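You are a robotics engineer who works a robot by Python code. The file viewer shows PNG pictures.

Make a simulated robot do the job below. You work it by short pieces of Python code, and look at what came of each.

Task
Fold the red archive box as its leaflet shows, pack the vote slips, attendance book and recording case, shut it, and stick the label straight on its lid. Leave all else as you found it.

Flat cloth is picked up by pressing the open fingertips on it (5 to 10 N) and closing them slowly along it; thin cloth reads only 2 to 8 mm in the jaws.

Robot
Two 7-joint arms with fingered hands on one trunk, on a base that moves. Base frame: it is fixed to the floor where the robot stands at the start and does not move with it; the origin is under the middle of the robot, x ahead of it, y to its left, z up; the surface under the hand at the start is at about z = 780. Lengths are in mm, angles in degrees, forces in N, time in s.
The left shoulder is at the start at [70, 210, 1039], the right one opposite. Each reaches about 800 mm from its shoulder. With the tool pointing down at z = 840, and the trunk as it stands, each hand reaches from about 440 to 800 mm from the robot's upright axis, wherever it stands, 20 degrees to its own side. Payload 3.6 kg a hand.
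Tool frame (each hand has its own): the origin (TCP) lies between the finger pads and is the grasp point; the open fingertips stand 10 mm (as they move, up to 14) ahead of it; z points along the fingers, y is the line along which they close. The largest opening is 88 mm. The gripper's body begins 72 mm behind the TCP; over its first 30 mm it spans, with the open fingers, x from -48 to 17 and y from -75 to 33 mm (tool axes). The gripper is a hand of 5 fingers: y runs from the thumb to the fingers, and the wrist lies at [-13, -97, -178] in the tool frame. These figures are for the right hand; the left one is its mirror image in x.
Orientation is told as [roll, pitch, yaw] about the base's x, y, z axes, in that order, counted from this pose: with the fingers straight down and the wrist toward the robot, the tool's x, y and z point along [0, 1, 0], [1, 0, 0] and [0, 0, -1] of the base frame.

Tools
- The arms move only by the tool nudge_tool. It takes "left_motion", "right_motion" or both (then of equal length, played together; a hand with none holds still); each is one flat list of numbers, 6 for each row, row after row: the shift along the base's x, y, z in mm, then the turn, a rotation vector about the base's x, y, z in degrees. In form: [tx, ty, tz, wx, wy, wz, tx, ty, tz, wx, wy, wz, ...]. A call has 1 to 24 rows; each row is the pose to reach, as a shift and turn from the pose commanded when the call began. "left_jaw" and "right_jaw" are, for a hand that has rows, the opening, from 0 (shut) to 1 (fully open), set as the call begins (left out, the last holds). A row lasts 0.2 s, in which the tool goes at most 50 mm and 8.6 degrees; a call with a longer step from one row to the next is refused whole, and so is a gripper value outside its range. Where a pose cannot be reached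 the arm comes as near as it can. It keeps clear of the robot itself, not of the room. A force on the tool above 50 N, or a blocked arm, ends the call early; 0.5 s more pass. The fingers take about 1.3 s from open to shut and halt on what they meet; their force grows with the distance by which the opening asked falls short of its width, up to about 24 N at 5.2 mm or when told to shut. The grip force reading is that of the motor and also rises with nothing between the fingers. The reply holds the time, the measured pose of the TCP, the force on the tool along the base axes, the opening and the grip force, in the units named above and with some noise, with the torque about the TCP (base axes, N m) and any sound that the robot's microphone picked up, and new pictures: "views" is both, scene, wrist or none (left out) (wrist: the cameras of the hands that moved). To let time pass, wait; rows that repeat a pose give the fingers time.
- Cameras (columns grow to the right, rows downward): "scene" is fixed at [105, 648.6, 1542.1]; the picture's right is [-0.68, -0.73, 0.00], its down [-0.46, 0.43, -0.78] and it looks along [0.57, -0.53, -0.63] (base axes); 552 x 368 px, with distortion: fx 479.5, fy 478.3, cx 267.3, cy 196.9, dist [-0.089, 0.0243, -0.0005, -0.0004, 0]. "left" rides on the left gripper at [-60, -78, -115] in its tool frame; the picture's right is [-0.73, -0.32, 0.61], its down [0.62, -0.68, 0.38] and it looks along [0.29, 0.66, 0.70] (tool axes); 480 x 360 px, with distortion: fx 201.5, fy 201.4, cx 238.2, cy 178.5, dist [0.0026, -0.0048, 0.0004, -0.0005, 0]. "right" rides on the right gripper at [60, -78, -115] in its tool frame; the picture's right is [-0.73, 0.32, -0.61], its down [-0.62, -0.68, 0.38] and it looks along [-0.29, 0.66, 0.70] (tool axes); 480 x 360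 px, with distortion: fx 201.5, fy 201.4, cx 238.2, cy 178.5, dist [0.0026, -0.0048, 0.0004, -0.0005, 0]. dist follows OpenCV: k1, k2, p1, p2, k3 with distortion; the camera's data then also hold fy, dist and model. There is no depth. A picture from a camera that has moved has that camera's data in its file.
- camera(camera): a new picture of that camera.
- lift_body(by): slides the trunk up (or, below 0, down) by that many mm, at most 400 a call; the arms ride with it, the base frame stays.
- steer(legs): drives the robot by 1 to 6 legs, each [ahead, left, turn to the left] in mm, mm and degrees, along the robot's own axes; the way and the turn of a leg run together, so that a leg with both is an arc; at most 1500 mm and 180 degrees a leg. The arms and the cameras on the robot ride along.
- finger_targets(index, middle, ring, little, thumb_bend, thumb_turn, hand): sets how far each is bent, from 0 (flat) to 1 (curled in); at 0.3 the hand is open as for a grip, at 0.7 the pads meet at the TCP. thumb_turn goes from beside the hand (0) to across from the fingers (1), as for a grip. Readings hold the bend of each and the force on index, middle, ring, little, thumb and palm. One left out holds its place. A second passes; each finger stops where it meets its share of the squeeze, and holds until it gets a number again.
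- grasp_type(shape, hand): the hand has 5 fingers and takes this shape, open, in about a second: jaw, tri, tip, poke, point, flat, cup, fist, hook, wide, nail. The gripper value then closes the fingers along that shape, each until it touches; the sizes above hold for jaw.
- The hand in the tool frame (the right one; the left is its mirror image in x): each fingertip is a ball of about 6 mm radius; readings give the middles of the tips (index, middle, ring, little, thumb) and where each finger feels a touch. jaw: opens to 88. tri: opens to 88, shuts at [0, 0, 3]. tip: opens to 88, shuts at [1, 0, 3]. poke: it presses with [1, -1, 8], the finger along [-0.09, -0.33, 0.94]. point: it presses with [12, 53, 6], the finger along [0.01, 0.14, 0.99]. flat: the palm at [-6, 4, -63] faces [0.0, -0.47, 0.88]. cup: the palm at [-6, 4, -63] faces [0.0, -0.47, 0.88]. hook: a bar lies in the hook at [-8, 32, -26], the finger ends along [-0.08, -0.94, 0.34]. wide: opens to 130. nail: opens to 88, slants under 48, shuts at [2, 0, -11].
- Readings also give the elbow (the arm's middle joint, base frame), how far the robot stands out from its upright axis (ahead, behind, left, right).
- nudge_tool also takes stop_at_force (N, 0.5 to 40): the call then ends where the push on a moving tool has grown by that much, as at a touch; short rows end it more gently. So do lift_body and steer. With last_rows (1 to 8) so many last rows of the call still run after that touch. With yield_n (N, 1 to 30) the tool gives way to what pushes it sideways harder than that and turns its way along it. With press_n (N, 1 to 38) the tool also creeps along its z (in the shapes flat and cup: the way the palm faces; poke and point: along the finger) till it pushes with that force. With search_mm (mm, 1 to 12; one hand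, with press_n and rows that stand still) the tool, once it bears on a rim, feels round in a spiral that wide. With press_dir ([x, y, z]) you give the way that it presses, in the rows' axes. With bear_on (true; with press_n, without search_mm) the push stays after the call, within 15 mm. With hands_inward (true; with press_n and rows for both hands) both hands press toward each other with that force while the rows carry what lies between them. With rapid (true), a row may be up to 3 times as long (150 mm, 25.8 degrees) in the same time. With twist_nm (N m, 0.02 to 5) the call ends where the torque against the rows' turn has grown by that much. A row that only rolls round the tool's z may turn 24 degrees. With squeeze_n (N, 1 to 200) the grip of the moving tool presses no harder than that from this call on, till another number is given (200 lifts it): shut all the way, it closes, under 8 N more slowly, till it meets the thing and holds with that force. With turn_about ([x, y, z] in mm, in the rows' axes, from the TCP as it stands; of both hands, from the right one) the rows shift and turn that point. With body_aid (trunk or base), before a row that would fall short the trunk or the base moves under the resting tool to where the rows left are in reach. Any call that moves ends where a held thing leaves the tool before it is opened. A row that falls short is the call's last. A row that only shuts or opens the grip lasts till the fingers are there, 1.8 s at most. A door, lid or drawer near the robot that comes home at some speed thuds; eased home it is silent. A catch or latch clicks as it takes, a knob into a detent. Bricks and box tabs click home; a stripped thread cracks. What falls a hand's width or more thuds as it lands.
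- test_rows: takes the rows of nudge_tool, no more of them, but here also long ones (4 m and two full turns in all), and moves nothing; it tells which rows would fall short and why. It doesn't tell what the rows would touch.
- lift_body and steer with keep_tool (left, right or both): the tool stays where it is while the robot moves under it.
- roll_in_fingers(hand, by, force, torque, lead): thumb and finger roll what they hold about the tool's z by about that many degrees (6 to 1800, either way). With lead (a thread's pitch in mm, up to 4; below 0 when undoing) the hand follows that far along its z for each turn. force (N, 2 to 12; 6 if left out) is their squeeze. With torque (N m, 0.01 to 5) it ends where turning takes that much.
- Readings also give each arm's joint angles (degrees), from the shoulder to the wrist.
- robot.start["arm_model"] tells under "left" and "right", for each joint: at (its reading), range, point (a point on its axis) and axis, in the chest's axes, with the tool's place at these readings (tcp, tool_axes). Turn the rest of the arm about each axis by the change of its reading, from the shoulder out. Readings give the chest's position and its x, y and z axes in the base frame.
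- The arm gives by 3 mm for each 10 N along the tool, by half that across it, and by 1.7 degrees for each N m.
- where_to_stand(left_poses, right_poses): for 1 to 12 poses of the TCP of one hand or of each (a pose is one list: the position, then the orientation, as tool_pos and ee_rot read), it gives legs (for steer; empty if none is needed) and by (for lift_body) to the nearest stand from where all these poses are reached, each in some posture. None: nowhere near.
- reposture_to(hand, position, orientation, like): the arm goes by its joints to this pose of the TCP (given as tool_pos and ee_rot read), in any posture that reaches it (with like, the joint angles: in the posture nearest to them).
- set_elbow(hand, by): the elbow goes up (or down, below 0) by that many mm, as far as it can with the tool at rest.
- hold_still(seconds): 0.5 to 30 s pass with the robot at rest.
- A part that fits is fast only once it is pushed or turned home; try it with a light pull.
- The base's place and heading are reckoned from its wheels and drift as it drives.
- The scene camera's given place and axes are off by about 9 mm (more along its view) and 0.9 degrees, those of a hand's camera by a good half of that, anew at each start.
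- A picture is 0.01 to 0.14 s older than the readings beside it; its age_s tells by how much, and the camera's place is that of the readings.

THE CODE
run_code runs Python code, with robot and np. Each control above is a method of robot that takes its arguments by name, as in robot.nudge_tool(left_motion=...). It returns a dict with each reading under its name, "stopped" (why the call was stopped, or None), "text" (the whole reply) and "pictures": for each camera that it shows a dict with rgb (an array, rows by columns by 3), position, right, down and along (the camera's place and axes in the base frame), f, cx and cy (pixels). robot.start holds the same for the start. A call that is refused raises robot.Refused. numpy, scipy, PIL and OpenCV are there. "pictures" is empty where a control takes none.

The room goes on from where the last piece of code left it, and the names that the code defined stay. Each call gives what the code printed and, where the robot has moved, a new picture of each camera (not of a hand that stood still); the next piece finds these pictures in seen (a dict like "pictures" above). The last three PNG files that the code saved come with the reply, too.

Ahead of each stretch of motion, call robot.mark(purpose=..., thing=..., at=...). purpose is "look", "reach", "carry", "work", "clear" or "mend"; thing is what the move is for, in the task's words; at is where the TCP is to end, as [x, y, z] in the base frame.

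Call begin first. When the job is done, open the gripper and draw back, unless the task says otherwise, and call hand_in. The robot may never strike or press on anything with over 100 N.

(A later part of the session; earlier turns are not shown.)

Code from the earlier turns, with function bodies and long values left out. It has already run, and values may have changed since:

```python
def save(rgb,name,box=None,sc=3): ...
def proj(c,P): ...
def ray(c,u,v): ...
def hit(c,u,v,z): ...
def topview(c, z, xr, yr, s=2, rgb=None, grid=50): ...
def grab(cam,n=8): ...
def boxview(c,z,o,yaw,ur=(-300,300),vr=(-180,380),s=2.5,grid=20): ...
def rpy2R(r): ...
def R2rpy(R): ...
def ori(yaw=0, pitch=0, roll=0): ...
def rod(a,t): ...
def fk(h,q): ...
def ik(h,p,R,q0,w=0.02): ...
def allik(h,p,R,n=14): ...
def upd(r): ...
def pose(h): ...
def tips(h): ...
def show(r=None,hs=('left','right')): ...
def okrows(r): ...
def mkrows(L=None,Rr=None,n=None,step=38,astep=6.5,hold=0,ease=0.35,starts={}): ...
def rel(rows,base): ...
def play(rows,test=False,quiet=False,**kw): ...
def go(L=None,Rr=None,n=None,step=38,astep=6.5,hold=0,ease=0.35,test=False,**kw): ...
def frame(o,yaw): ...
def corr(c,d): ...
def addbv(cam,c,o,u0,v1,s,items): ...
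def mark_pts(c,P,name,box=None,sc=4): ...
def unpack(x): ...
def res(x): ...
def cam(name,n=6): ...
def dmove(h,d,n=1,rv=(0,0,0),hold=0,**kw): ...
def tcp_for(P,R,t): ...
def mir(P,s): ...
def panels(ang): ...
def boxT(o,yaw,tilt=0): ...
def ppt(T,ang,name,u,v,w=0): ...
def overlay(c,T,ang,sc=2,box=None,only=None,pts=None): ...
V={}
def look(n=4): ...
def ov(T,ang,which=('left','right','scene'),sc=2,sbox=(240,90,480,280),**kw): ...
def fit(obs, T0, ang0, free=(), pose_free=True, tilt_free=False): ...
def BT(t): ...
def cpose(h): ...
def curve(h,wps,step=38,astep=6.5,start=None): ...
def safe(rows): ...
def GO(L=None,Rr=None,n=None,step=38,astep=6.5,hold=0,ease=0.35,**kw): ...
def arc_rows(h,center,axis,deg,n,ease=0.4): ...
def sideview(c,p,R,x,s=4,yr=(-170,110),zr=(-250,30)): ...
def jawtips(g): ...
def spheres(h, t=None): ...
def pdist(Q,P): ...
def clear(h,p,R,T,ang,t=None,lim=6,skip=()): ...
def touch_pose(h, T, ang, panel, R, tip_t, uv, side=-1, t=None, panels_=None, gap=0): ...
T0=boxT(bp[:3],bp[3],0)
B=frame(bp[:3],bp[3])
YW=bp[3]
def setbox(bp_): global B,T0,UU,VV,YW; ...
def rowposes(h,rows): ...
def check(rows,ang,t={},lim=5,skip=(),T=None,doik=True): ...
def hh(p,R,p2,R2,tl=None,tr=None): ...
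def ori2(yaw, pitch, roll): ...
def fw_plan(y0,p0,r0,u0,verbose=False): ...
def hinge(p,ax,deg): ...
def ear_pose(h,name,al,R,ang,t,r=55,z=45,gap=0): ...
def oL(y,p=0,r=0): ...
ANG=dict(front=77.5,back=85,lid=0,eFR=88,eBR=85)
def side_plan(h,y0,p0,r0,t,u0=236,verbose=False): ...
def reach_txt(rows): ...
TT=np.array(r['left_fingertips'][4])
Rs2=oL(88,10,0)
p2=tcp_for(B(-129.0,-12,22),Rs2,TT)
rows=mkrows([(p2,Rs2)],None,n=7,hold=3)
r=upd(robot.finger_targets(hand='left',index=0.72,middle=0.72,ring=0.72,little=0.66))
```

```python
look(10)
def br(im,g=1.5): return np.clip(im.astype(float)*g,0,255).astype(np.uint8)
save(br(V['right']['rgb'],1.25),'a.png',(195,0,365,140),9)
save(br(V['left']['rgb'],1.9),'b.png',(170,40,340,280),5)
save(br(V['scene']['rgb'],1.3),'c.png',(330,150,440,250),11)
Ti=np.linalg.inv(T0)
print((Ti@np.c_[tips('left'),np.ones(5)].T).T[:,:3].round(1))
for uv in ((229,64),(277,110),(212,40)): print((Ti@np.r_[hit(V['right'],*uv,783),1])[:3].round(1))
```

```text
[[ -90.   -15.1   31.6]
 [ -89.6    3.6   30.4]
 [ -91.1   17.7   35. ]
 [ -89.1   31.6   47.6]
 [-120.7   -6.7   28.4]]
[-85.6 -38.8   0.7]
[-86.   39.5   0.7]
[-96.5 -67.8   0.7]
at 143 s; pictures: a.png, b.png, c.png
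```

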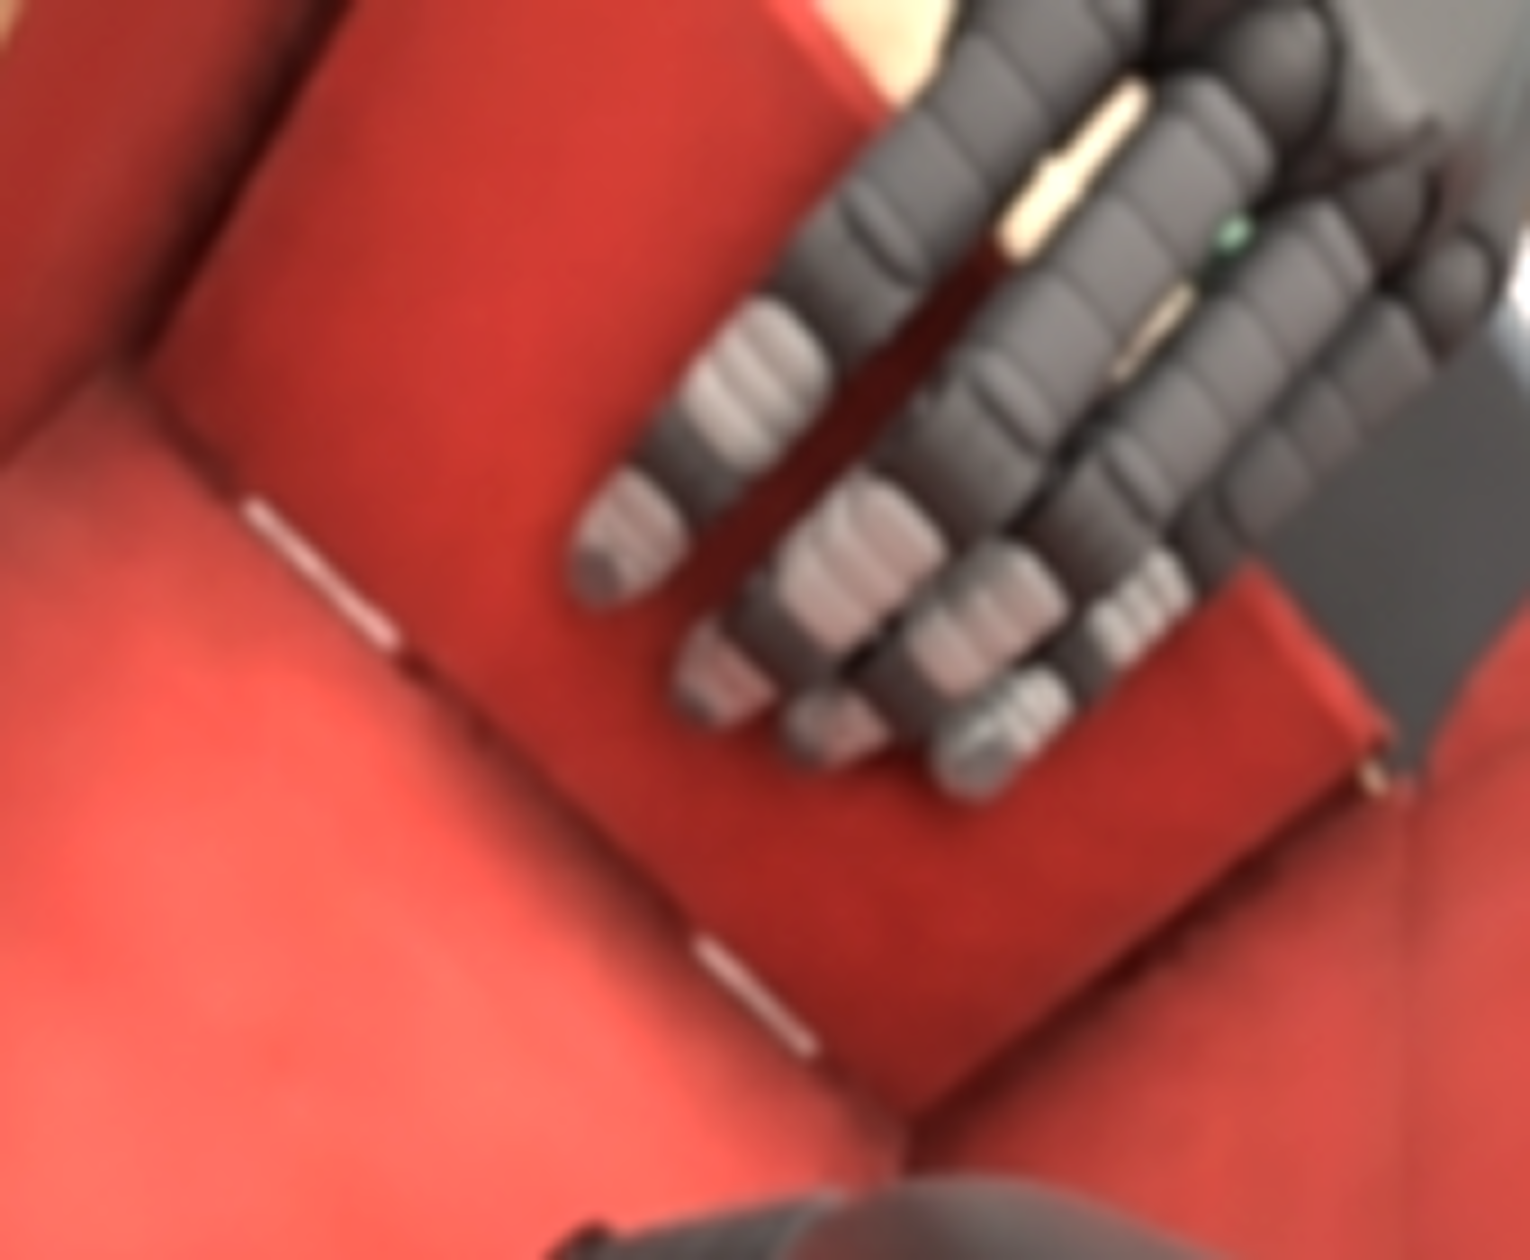

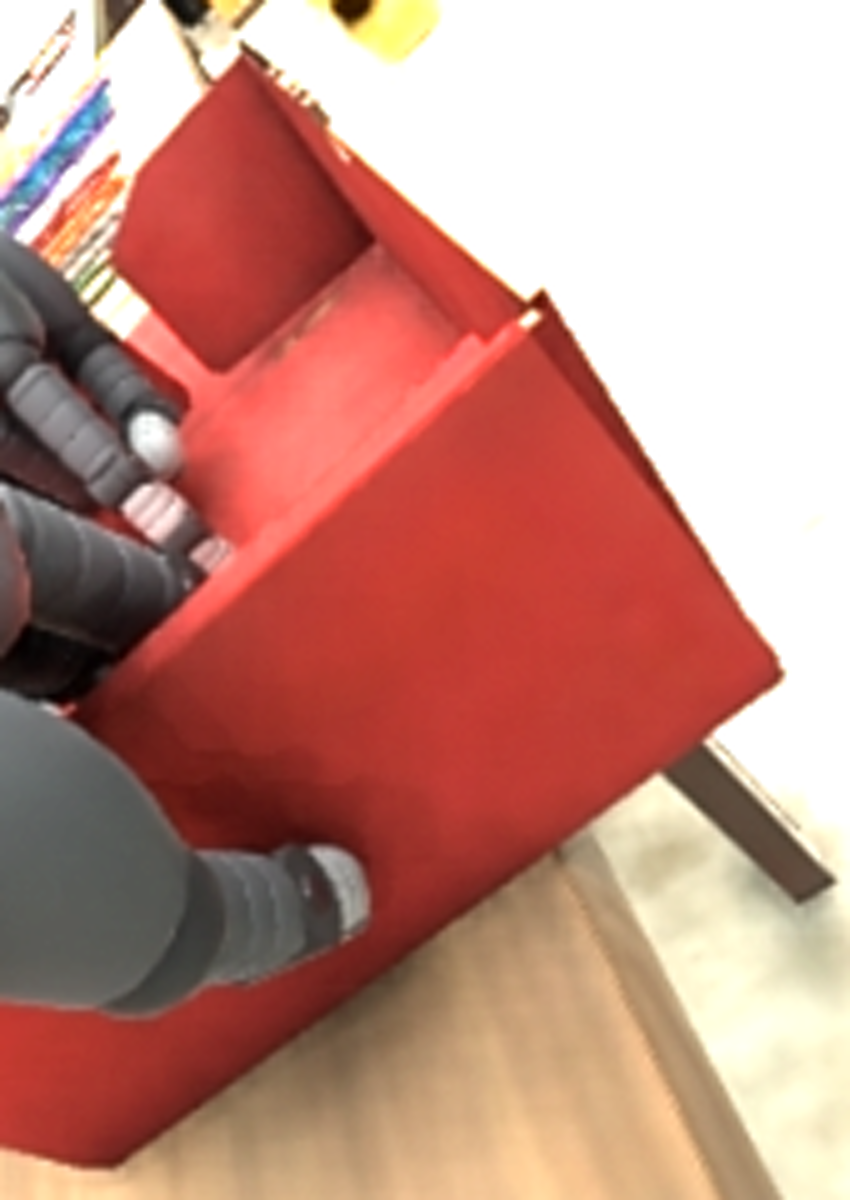

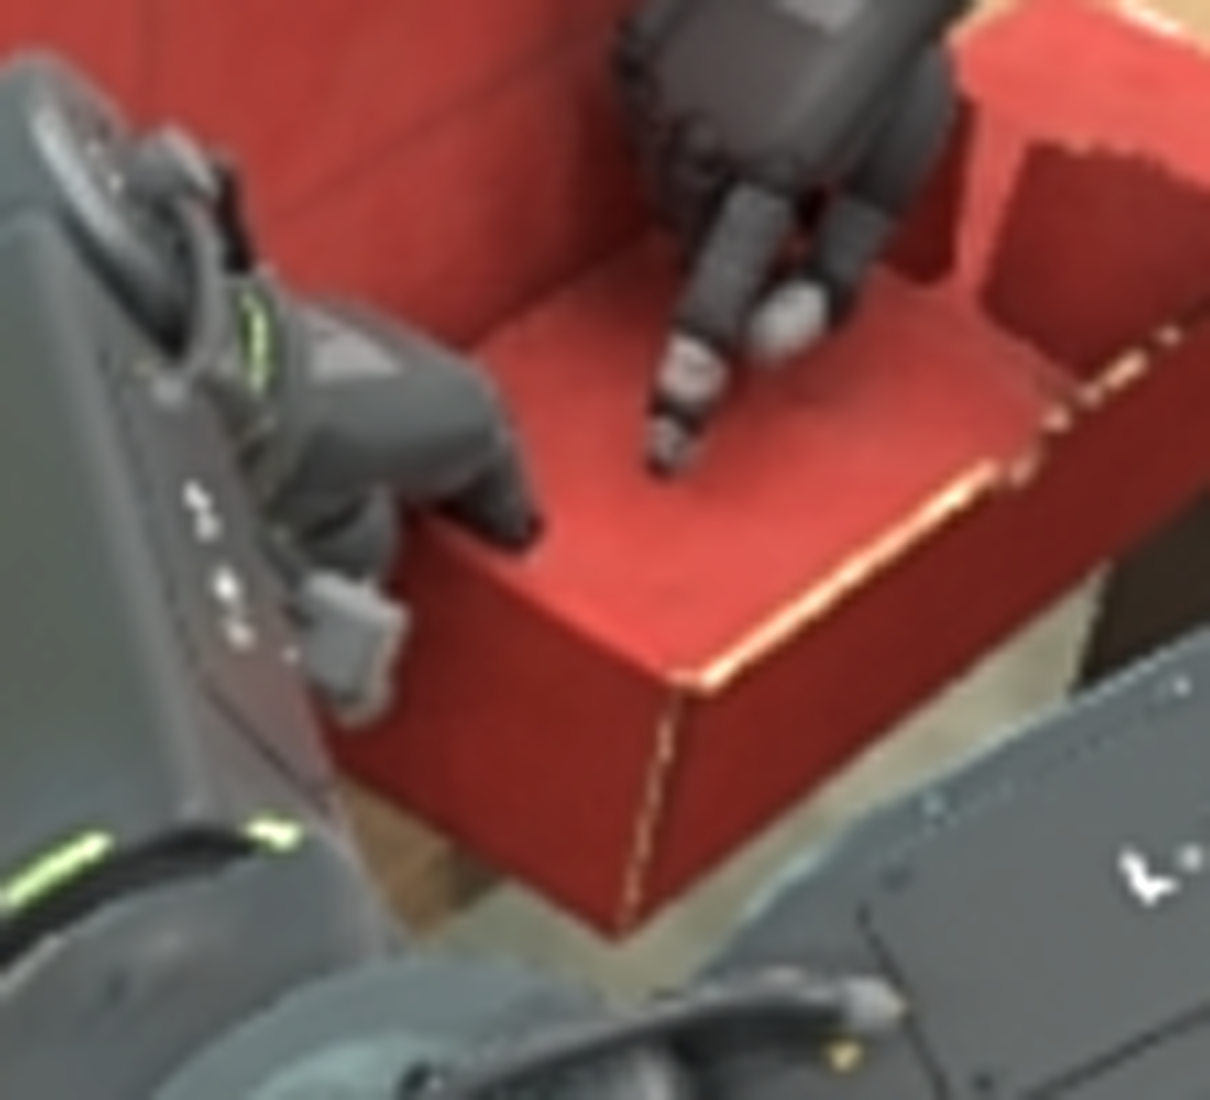

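```python
r=upd(robot.finger_targets(hand='left',index=0.38,middle=0.38,ring=0.38,little=0.25)); print(r['left_fingertips'],r['left_finger forces'])
TT=np.array(r['left_fingertips'][4]); HT=np.array(r['left_fingertips'])*[-1,1,1]
tb=(Ti@np.r_[tips('left')[4],1])[:3]; print(tb)
Rs3=oL(88,-6,0); p3=tcp_for(B(tb[0],-9,19),Rs3,TT)
print((Ti@np.c_[p3+np.array(r['left_fingertips'])@Rs3.T,np.ones(5)].T).T[:,:3].round(1), clear('left',p3,Rs3,boxT(B(3,0,0),YW),dict(ANG,oL=92,iL=155),lim=8), round(hh(p3,Rs3,*pose('right'))))
r=GO([(p3,Rs3)],None,n=4,hold=1)
r=upd(robot.finger_targets(hand='left',index=0.75,middle=0.75,ring=0.75)); show(); print(r['left_fingertips'],r['left_bend'])
print([l for l in r['text'].split('\n') if 'touch' in l])
look(3); ov(T0,dict(ANG,oL=90,iL=180),which=('right',),sc=3)
```

```text
[[-11.3, 38.6, 5.2], [9.8, 34.4, 6.5], [23.3, 39.6, 2.7], [40.1, 48.6, -16.1], [-0.9, -1.9, 1.9]] [0.0, 1.4, 0.0, 0.0, 1.0, 0.0]
[-122.61887084   -8.28988526   27.30820097]
[[ -82.5  -18.7   11.5]
 [ -87.2    2.3   10.6]
 [ -81.9   15.9   13.9]
 [ -71.2   32.9   31.6]
 [-122.6   -9.    19. ]] ['base:mT+5@(-90,2,11)', 'eFL:tT-0@(-183,-94,-8)', 'oL:tT+0@(-138,-9,-9)', 'iL:rT-6@(-264,16,-0)', 'table:mT+6'] 82
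t 146.4 stopped: None
  left [574.5, -96.2, 802.3] [-0.1, 5.9, -90.1] F [-0.4, -1.9, 1.4] w 27.1 ff [0.1, 2.6, 0.0, 0.0, 1.2, 0.0] q [44.0, 44.0, -60.0, 101.0, -100.0, 68.0, 134.0]
  > left joints allow a turn about the tool's z of: [330.0, -30.0]
t 147.9 stopped: None
  left [573.2, -98.9, 801.6] [-0.1, 5.7, -90.4] F [-0.3, -7.7, 1.2] w 18.7 ff [5.2, 2.0, 5.3, 0.0, 5.2, 0.0] q [44.0, 44.0, -60.0, 101.0, -100.0, 68.0, 134.0]
  right [598.2, -294.1, 791.7] [-0.1, 5.8, 83.7] F [-1.1, 2.7, 16.5] w 0.0 ff [16.9, 0.0, 0.1, 0.0, 0.0, 0.0] q [84.0, 34.0, -116.0, 95.0, 101.0, -33.0, -34.0]
[[-8.3, 25.5, 4.6], [9.9, 27.8, 5.2], [27.5, 25.0, 1.5], [41.0, 48.9, -16.2], [0.1, -7.2, 2.9]] [0.5, 0.5, 0.52, 0.28, 0.74, 1.0]
['left_touch: [[-7.6, 22.8, 6.3], [10.2, 23.1, 6.7], [28.5, 20.5, 3.1], -, [-0.2, -2.0, 1.5]]', 'right_touch: [[12.6, 60.0, 1.7], -, -, -, -]']
at 149 s; pictures: scene, right, left, a.png
```

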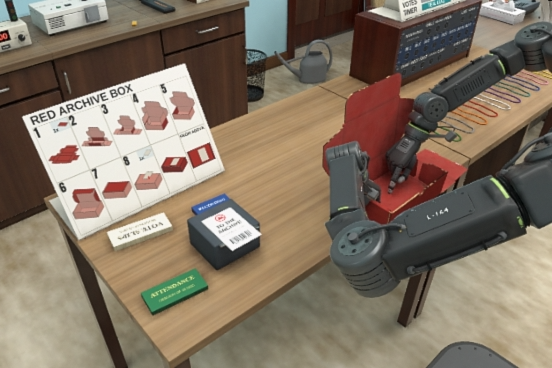

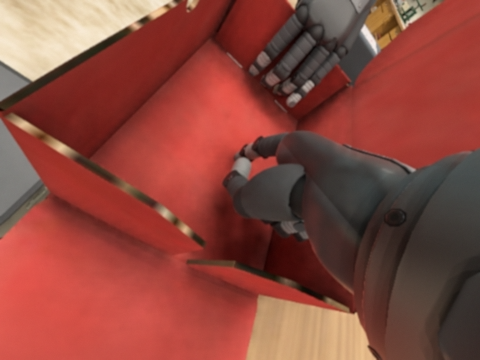

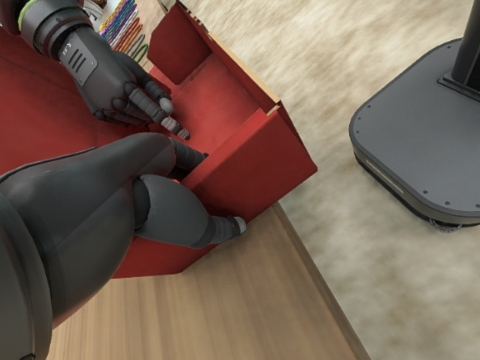

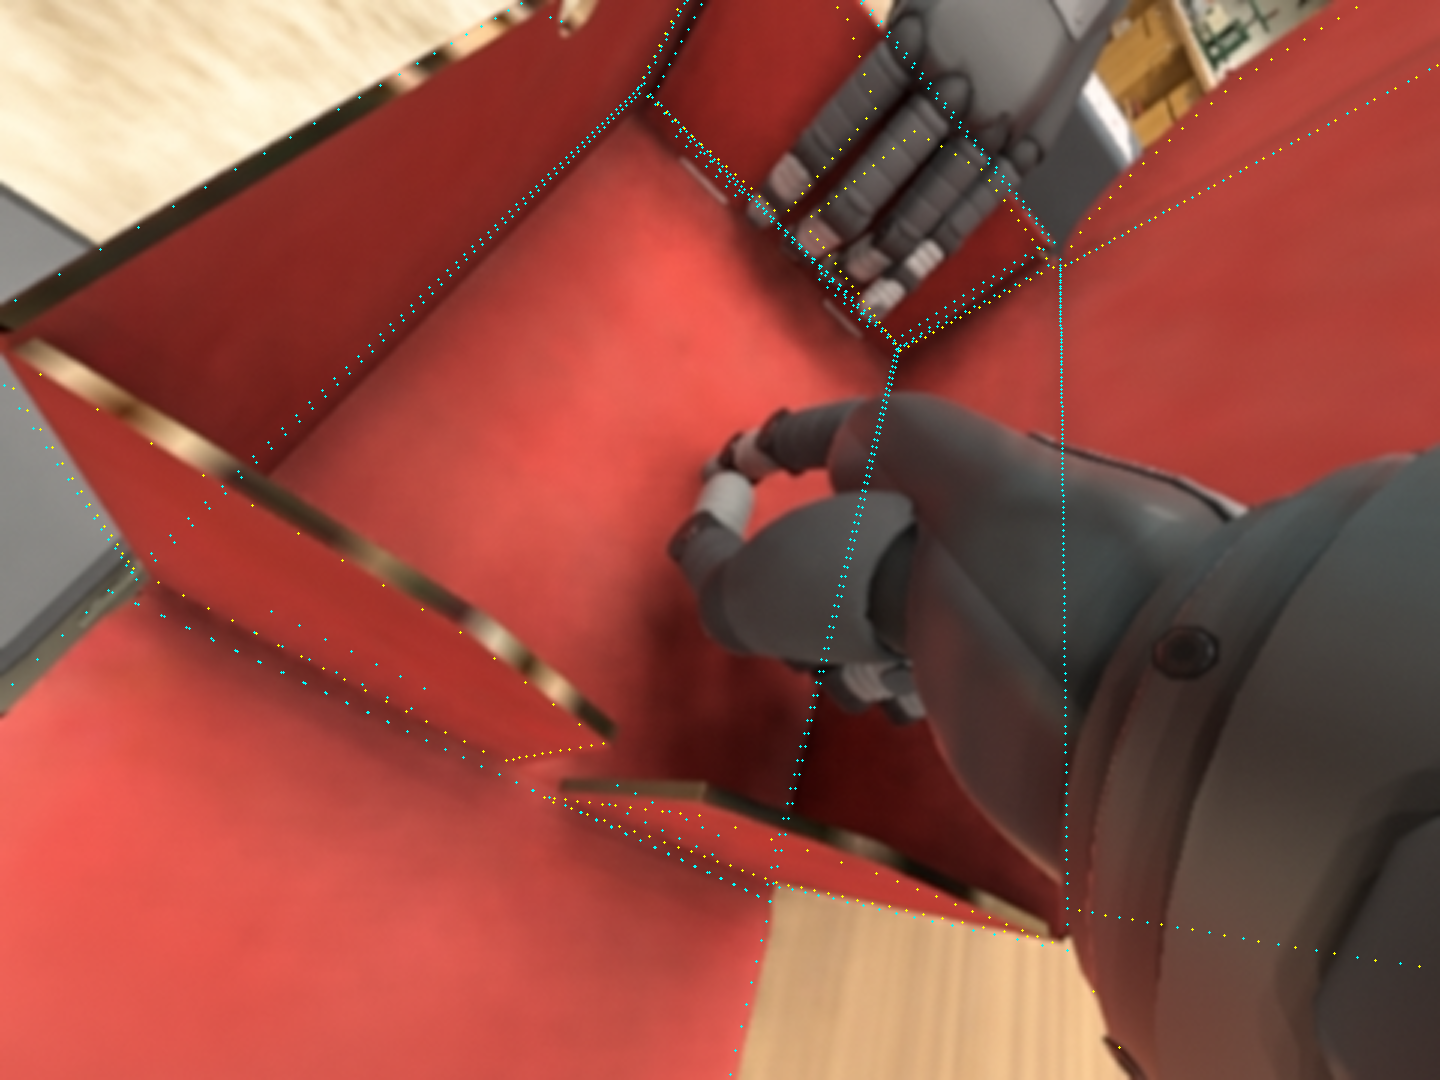

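```python
r=dmove('left',(0,0,0),n=1,hold=4,left_jaw=0.0,squeeze_n=200); show(hs=('right',)); print(r['left_fingertips'],r['left_bend'],r['left_finger_force'])
print([l for l in r['text'].split('\n') if 'touch' in l])
look(3); ov(T0,dict(ANG,oL=90,iL=180),which=('right',),sc=3)
```

```text
t 150.7 stopped: None
  left [574.6, -95.2, 801.8] [-0.2, 5.9, -90.3] F [-1.4, 1.6, 0.0] w 10.6 ff [11.9, 2.9, 1.9, 1.9, 19.3, 0.0] q [44.0, 44.0, -60.0, 101.0, -100.0, 68.0, 134.0]
  > left joints allow a turn about the tool's z of: [330.0, -30.0]
t 150.7 stopped: None
  right [598.9, -292.4, 793.2] [-0.2, 5.8, 83.5] F [1.6, 4.5, 17.9] w 80.3 ff [17.8, 0.1, 0.0, 0.0, 0.0, 0.0] q [84.0, 34.0, -116.0, 95.0, 101.0, -33.0, -34.0]
  > left joints allow a turn about the tool's z of: [330.0, -30.0]
[[-5.0, 15.6, 3.6], [8.7, 17.3, 2.1], [23.3, 17.1, -0.2], [36.6, 16.5, -9.8], [-0.1, 0.0, 1.7]] [0.6, 0.6, 0.6, 0.62, 0.73, 1.0] 23.7
['left_touch: [[-4.1, 12.6, 3.8], [8.5, 13.5, 2.0], [22.8, 12.9, 1.2], [36.2, 12.2, -9.1], [-0.6, 4.0, 0.6]]', 'right_touch: [[12.0, 57.0, 3.7], -, -, -, -]']
at 151 s; pictures: scene, right, left, a.png
```

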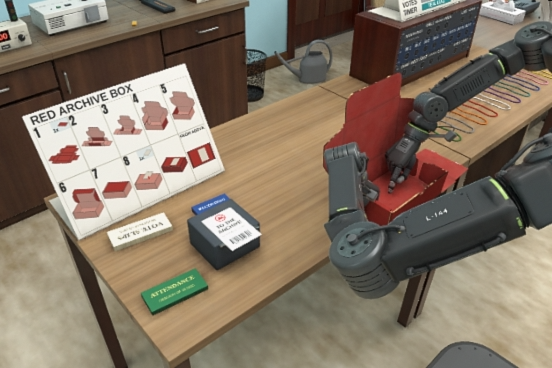

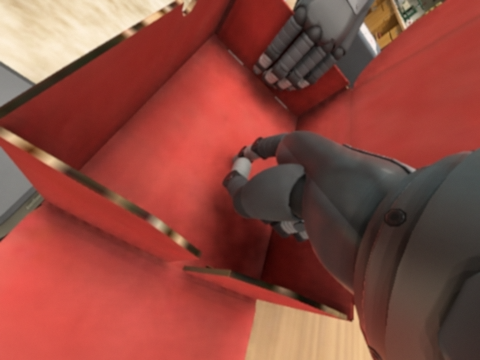

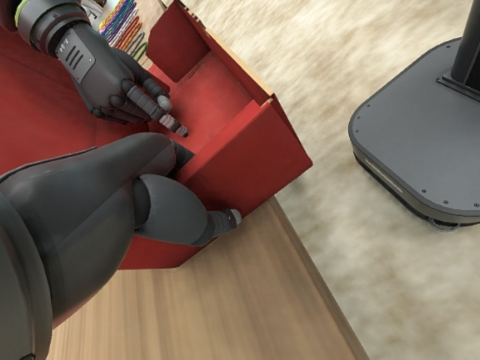

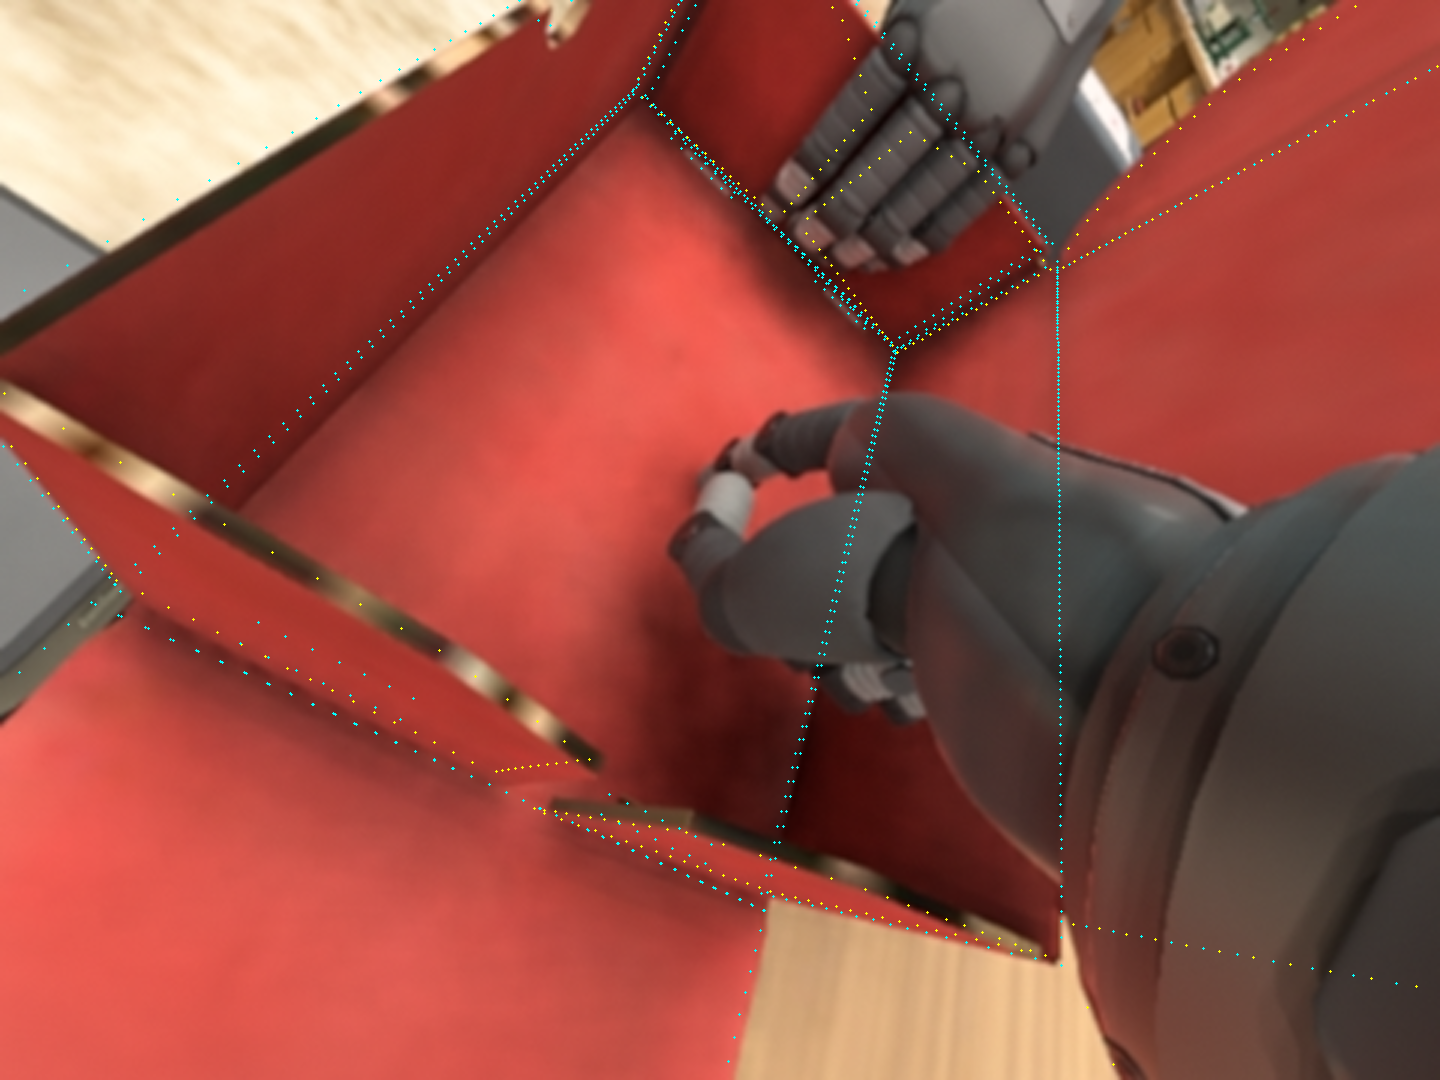

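```python
print(r['text']); print(r.keys())
look(8); save(br(V['right']['rgb'],1.5),'a.png',(195,0,365,140),9)
```

```text
clock: 150.7
left_tool_pos: [574.6, -95.2, 801.8]
left_ee_rot: [-0.2, 5.9, -90.3]
left_ft_force: [-1.4, 1.6, 0.0]
left_mean force: [0.02, -1.73, 0.17]
left_torque: [0.0, 0.06, -0.12]
left_gripper_width: 10.6
left_finger_force: 23.7
left_shape: jaw
left_bend: [0.6, 0.6, 0.6, 0.62, 0.73, 1.0]
left_finger forces: [11.9, 2.9, 1.9, 1.9, 19.3, 0.0]
left_fingertips: [[-5.0, 15.6, 3.6], [8.7, 17.3, 2.1], [23.3, 17.1, -0.2], [36.6, 16.5, -9.8], [-0.1, 0.0, 1.7]]
left_touch: [[-4.1, 12.6, 3.8], [8.5, 13.5, 2.0], [22.8, 12.9, 1.2], [36.2, 12.2, -9.1], [-0.6, 4.0, 0.6]]
left_joint angles: [43.6, 44.2, -60.4, 101.0, -100.0, 67.6, 133.8]
left_elbow: [372.5, 181.5, 1005.2]
right_tool_pos: [598.9, -292.4, 793.2]
right_ee_rot: [-0.2, 5.8, 83.5]
right_ft_force: [1.6, 4.5, 17.9]
right_mean force: [-0.07, 4.68, 18.33]
right_still pressing with: 18
right_torque: [1.08, 0.09, -0.08]
right_gripper_width: 80.3
right_finger_force: 0.0
right_shape: point
right_bend: [0.3, 1.0, 1.0, 1.0, 0.99, 0.87]
right_finger forces: [17.8, 0.1, 0.0, 0.0, 0.0, 0.0]
right_fingertips: [[11.9, 52.1, -0.2], [-8.5, -6.2, -48.4], [-21.1, -8.1, -53.0], [-31.3, -8.2, -55.8], [15.2, 26.0, -23.2]]
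right_touch: [[12.0, 57.0, 3.7], -, -, -, -]
right_joint angles: [84.0, 34.5, -116.3, 94.8, 100.7, -32.9, -33.7]
right_elbow: [461.2, -584.9, 1124.5]
left joints allow a turn about the tool's z of: [330.0, -30.0]
trunk travel left (down, up): [-703.0, 237.0]
robot x, y, heading: [131.4, -220.9, -0.1]
stands out: [529.0, 267.0, 484.0, 437.0]
chest position: [130.5, -219.8, 1165.7]
chest axes: [[1.0, -0.0038, -0.0013], [0.0038, 1.0, -0.0013], [0.0013, 0.0013, 1.0]]
dict_keys(['stopped', 'text', 'clock', 'left_tool_pos', 'left_ee_rot', 'left_ft_force', 'left_mean force', 'left_torque', 'left_gripper_width', 'left_finger_force', 'left_shape', 'left_bend', 'left_finger forces', 'left_fingertips', 'left_touch', 'left_joint angles', 'left_elbow', 'right_tool_pos', 'right_ee_rot', 'right_ft_force', 'right_mean force', 'right_still pressing with', 'right_torque', 'right_gripper_width', 'right_finger_force', 'right_shape', 'right_bend', 'right_finger forces', 'right_fingertips', 'right_touch', 'right_joint angles', 'right_elbow', "left joints allow a turn about the tool's z of", 'trunk travel left (down, up)', 'robot x, y, heading', 'stands out', 'chest position', 'chest axes', 'pictures'])
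at 151 s; pictures: a.png
```

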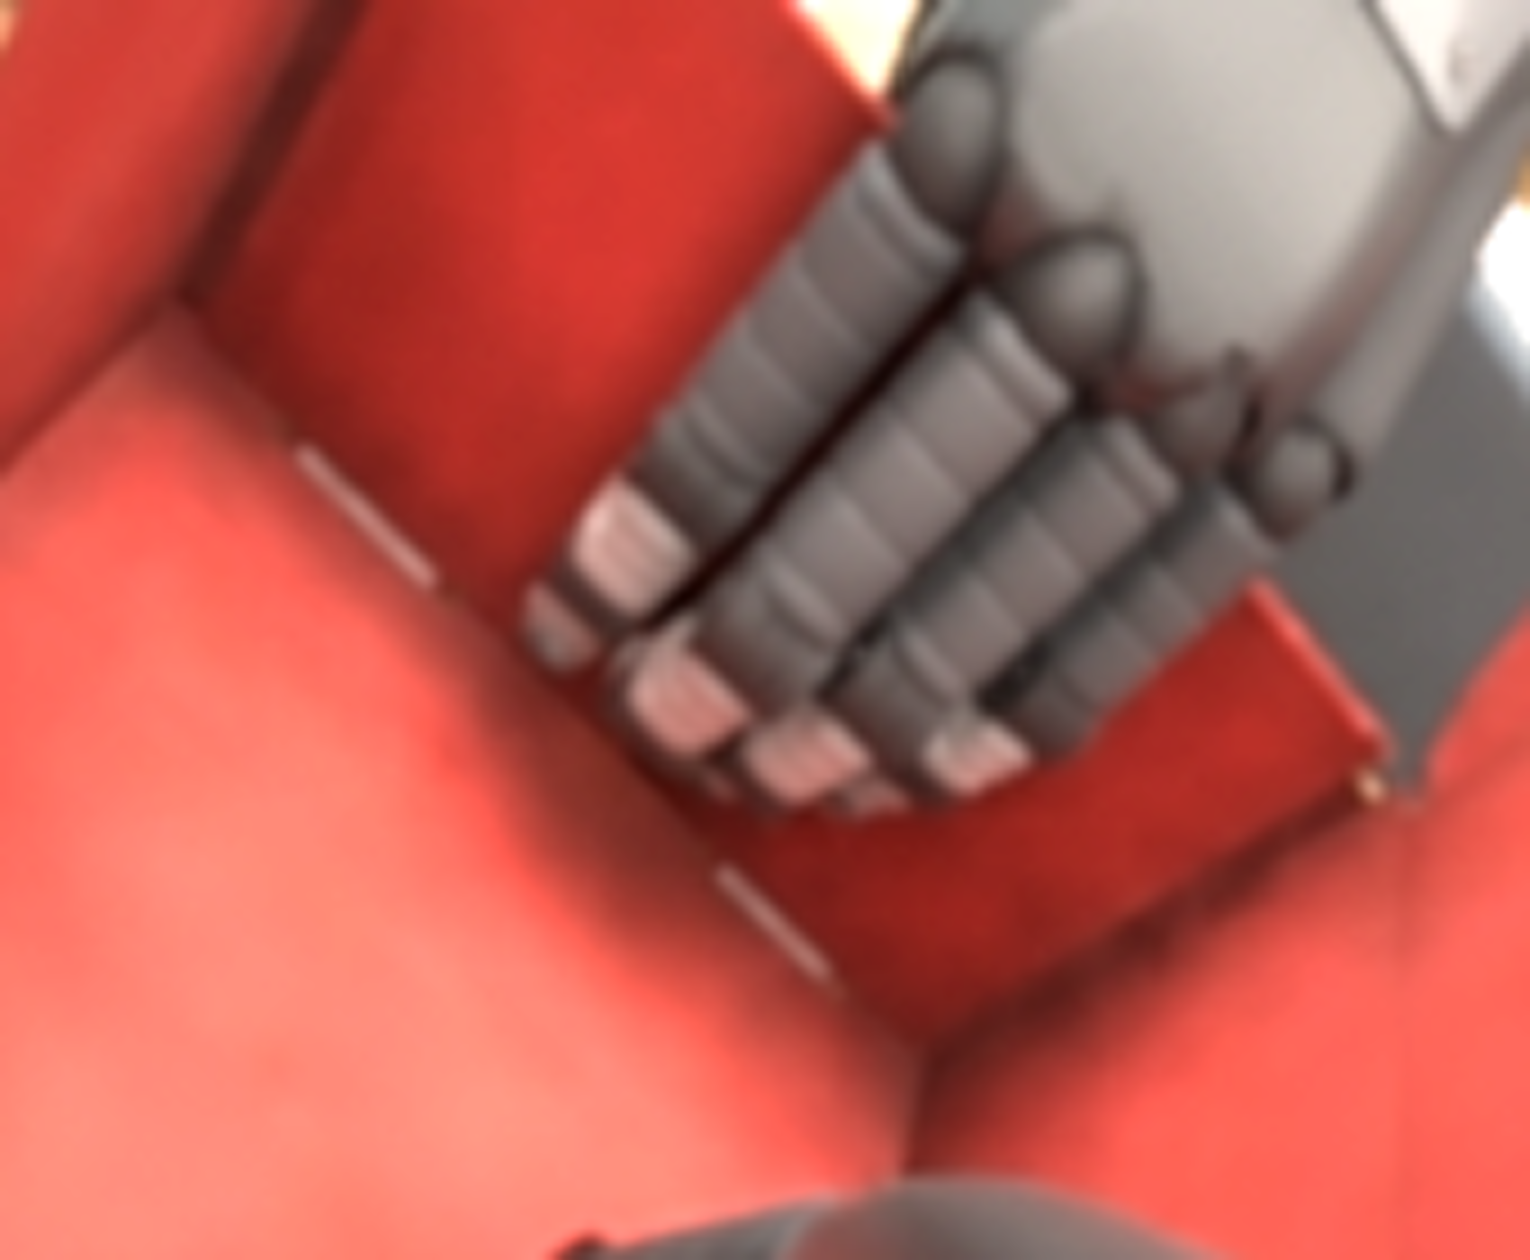

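```python
save(br(V['left']['rgb'],1.6),'a.png',(100,0,330,280),5)
save(br(V['scene']['rgb'],1.3),'b.png',(320,120,480,250),9)
save(br(V['right']['rgb'],1.3),'c.png',None,3)
```

```text
at 151 s; pictures: a.png, b.png, c.png
```

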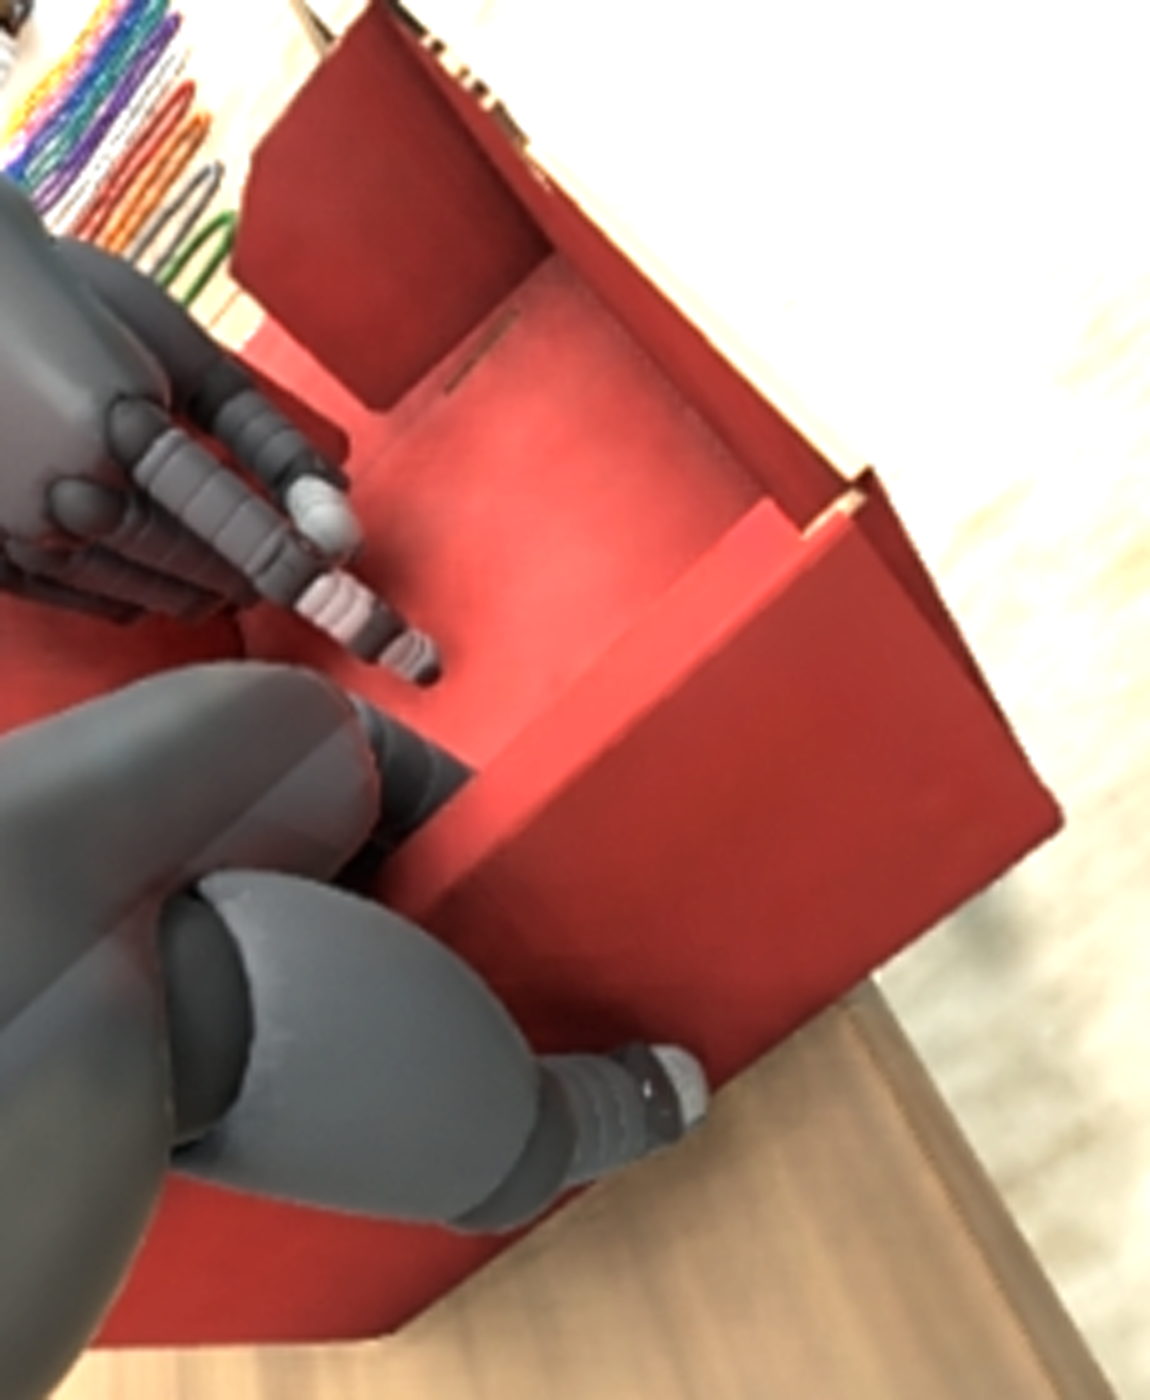

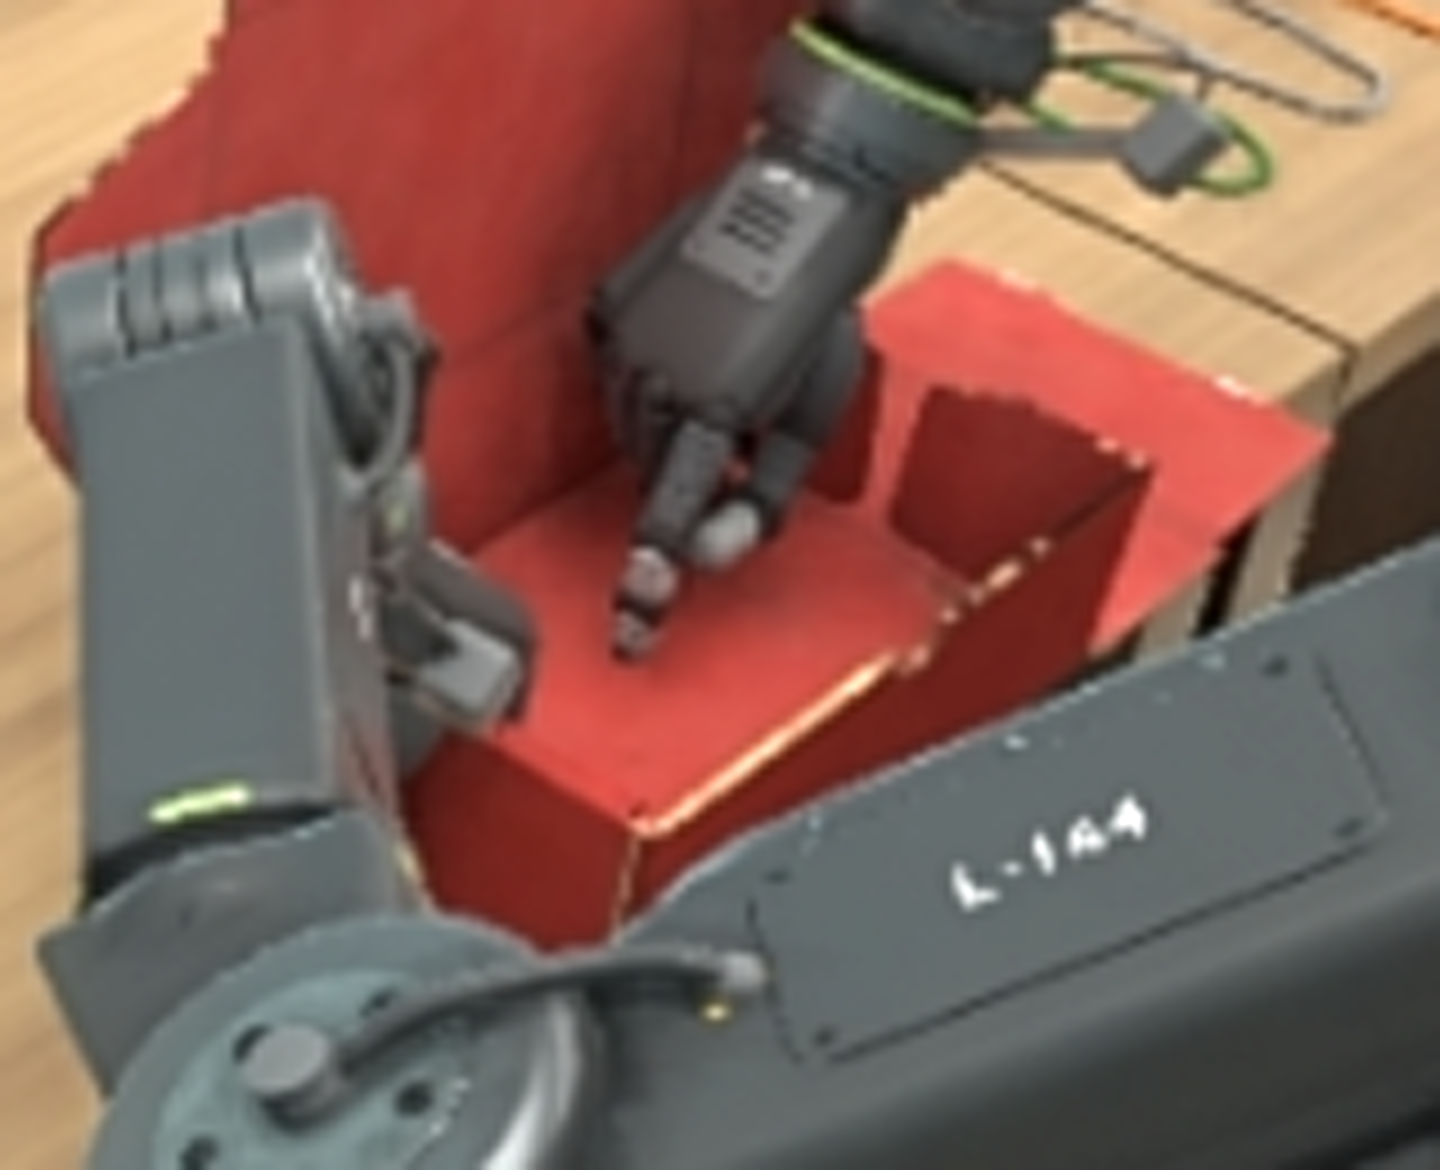

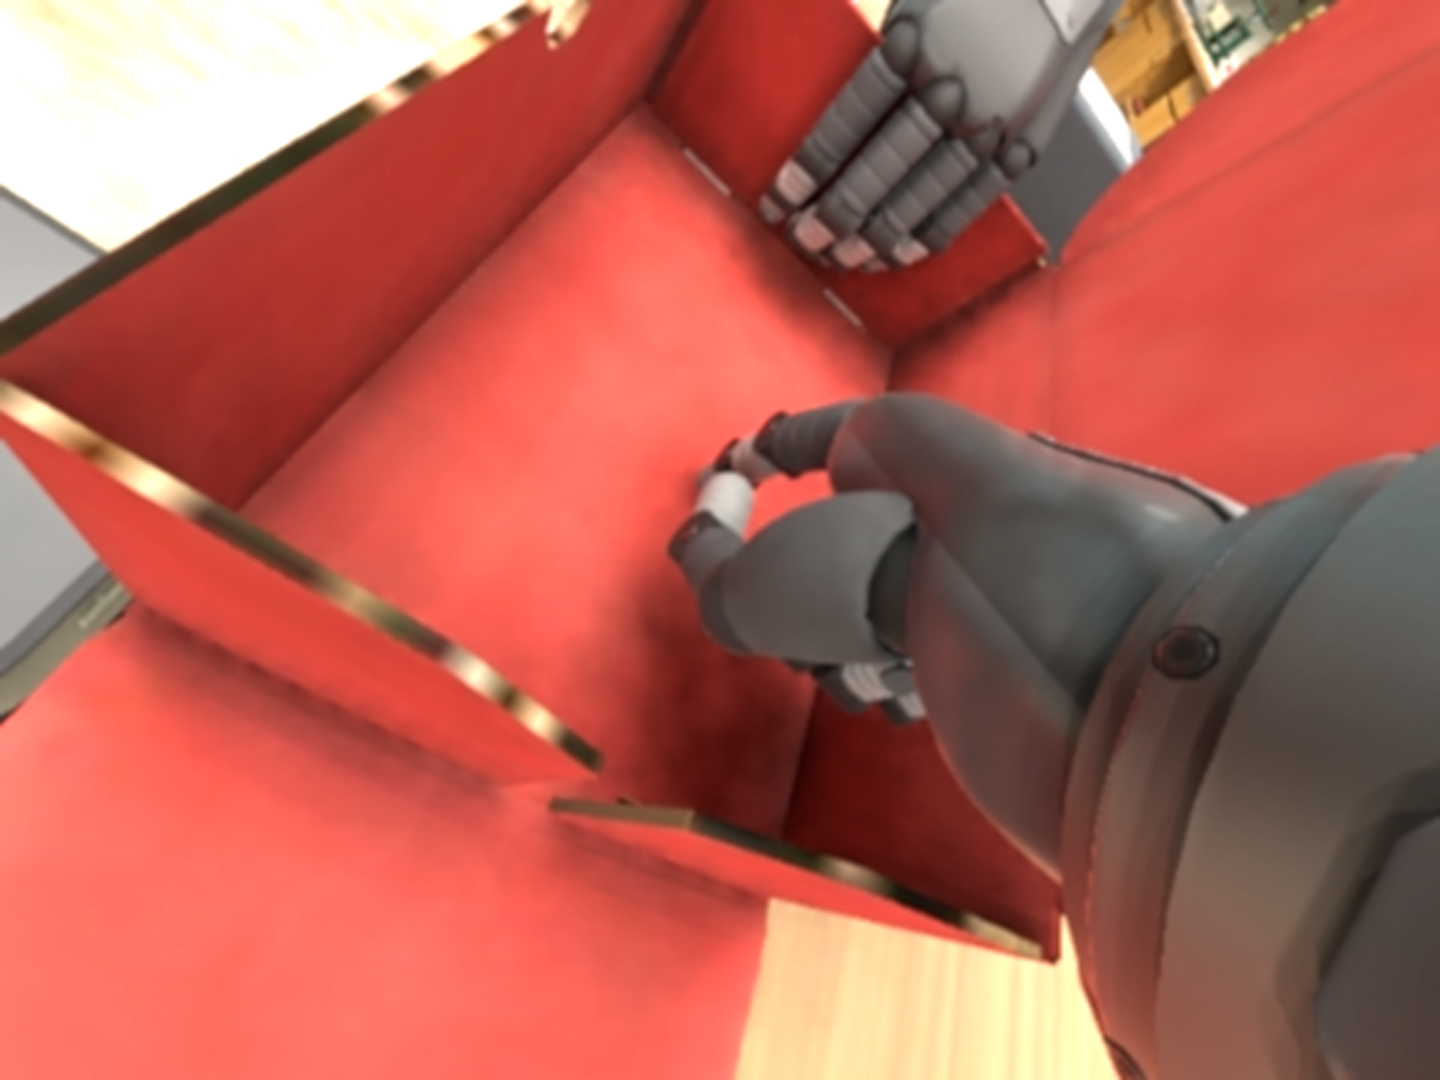

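```python
robot.mark(purpose='clear',thing='left side wall of the red archive box',at=pose('left')[0].tolist())
r=dmove('left',(0,0,0),n=1,hold=3,left_jaw=0.62); print(r['left_fingertips'])
look(6); save(br(V['right']['rgb'],1.5),'a.png',(195,0,365,140),7); save(br(V['left']['rgb'],1.6),'b.png',(100,0,380,330),3)
```

```text
t 153.6 stopped: None
  left [572.7, -95.3, 803.4] [-0.2, 5.8, -90.1] F [0.0, -0.6, -0.2] w 55.8 ff [0.0, 0.0, 0.0, 0.0, 0.0, 0.0] q [44.0, 44.0, -60.0, 101.0, -100.0, 68.0, 134.0]
  > left joints allow a turn about the tool's z of: [330.0, -30.0]
  > heard: click, click
[[-5.0, 33.8, 4.6], [9.6, 33.8, 3.3], [23.3, 34.0, -0.5], [35.0, 35.1, -9.9], [0.1, -33.9, 2.9]]
at 154 s; pictures: scene, left, a.png, b.png
```

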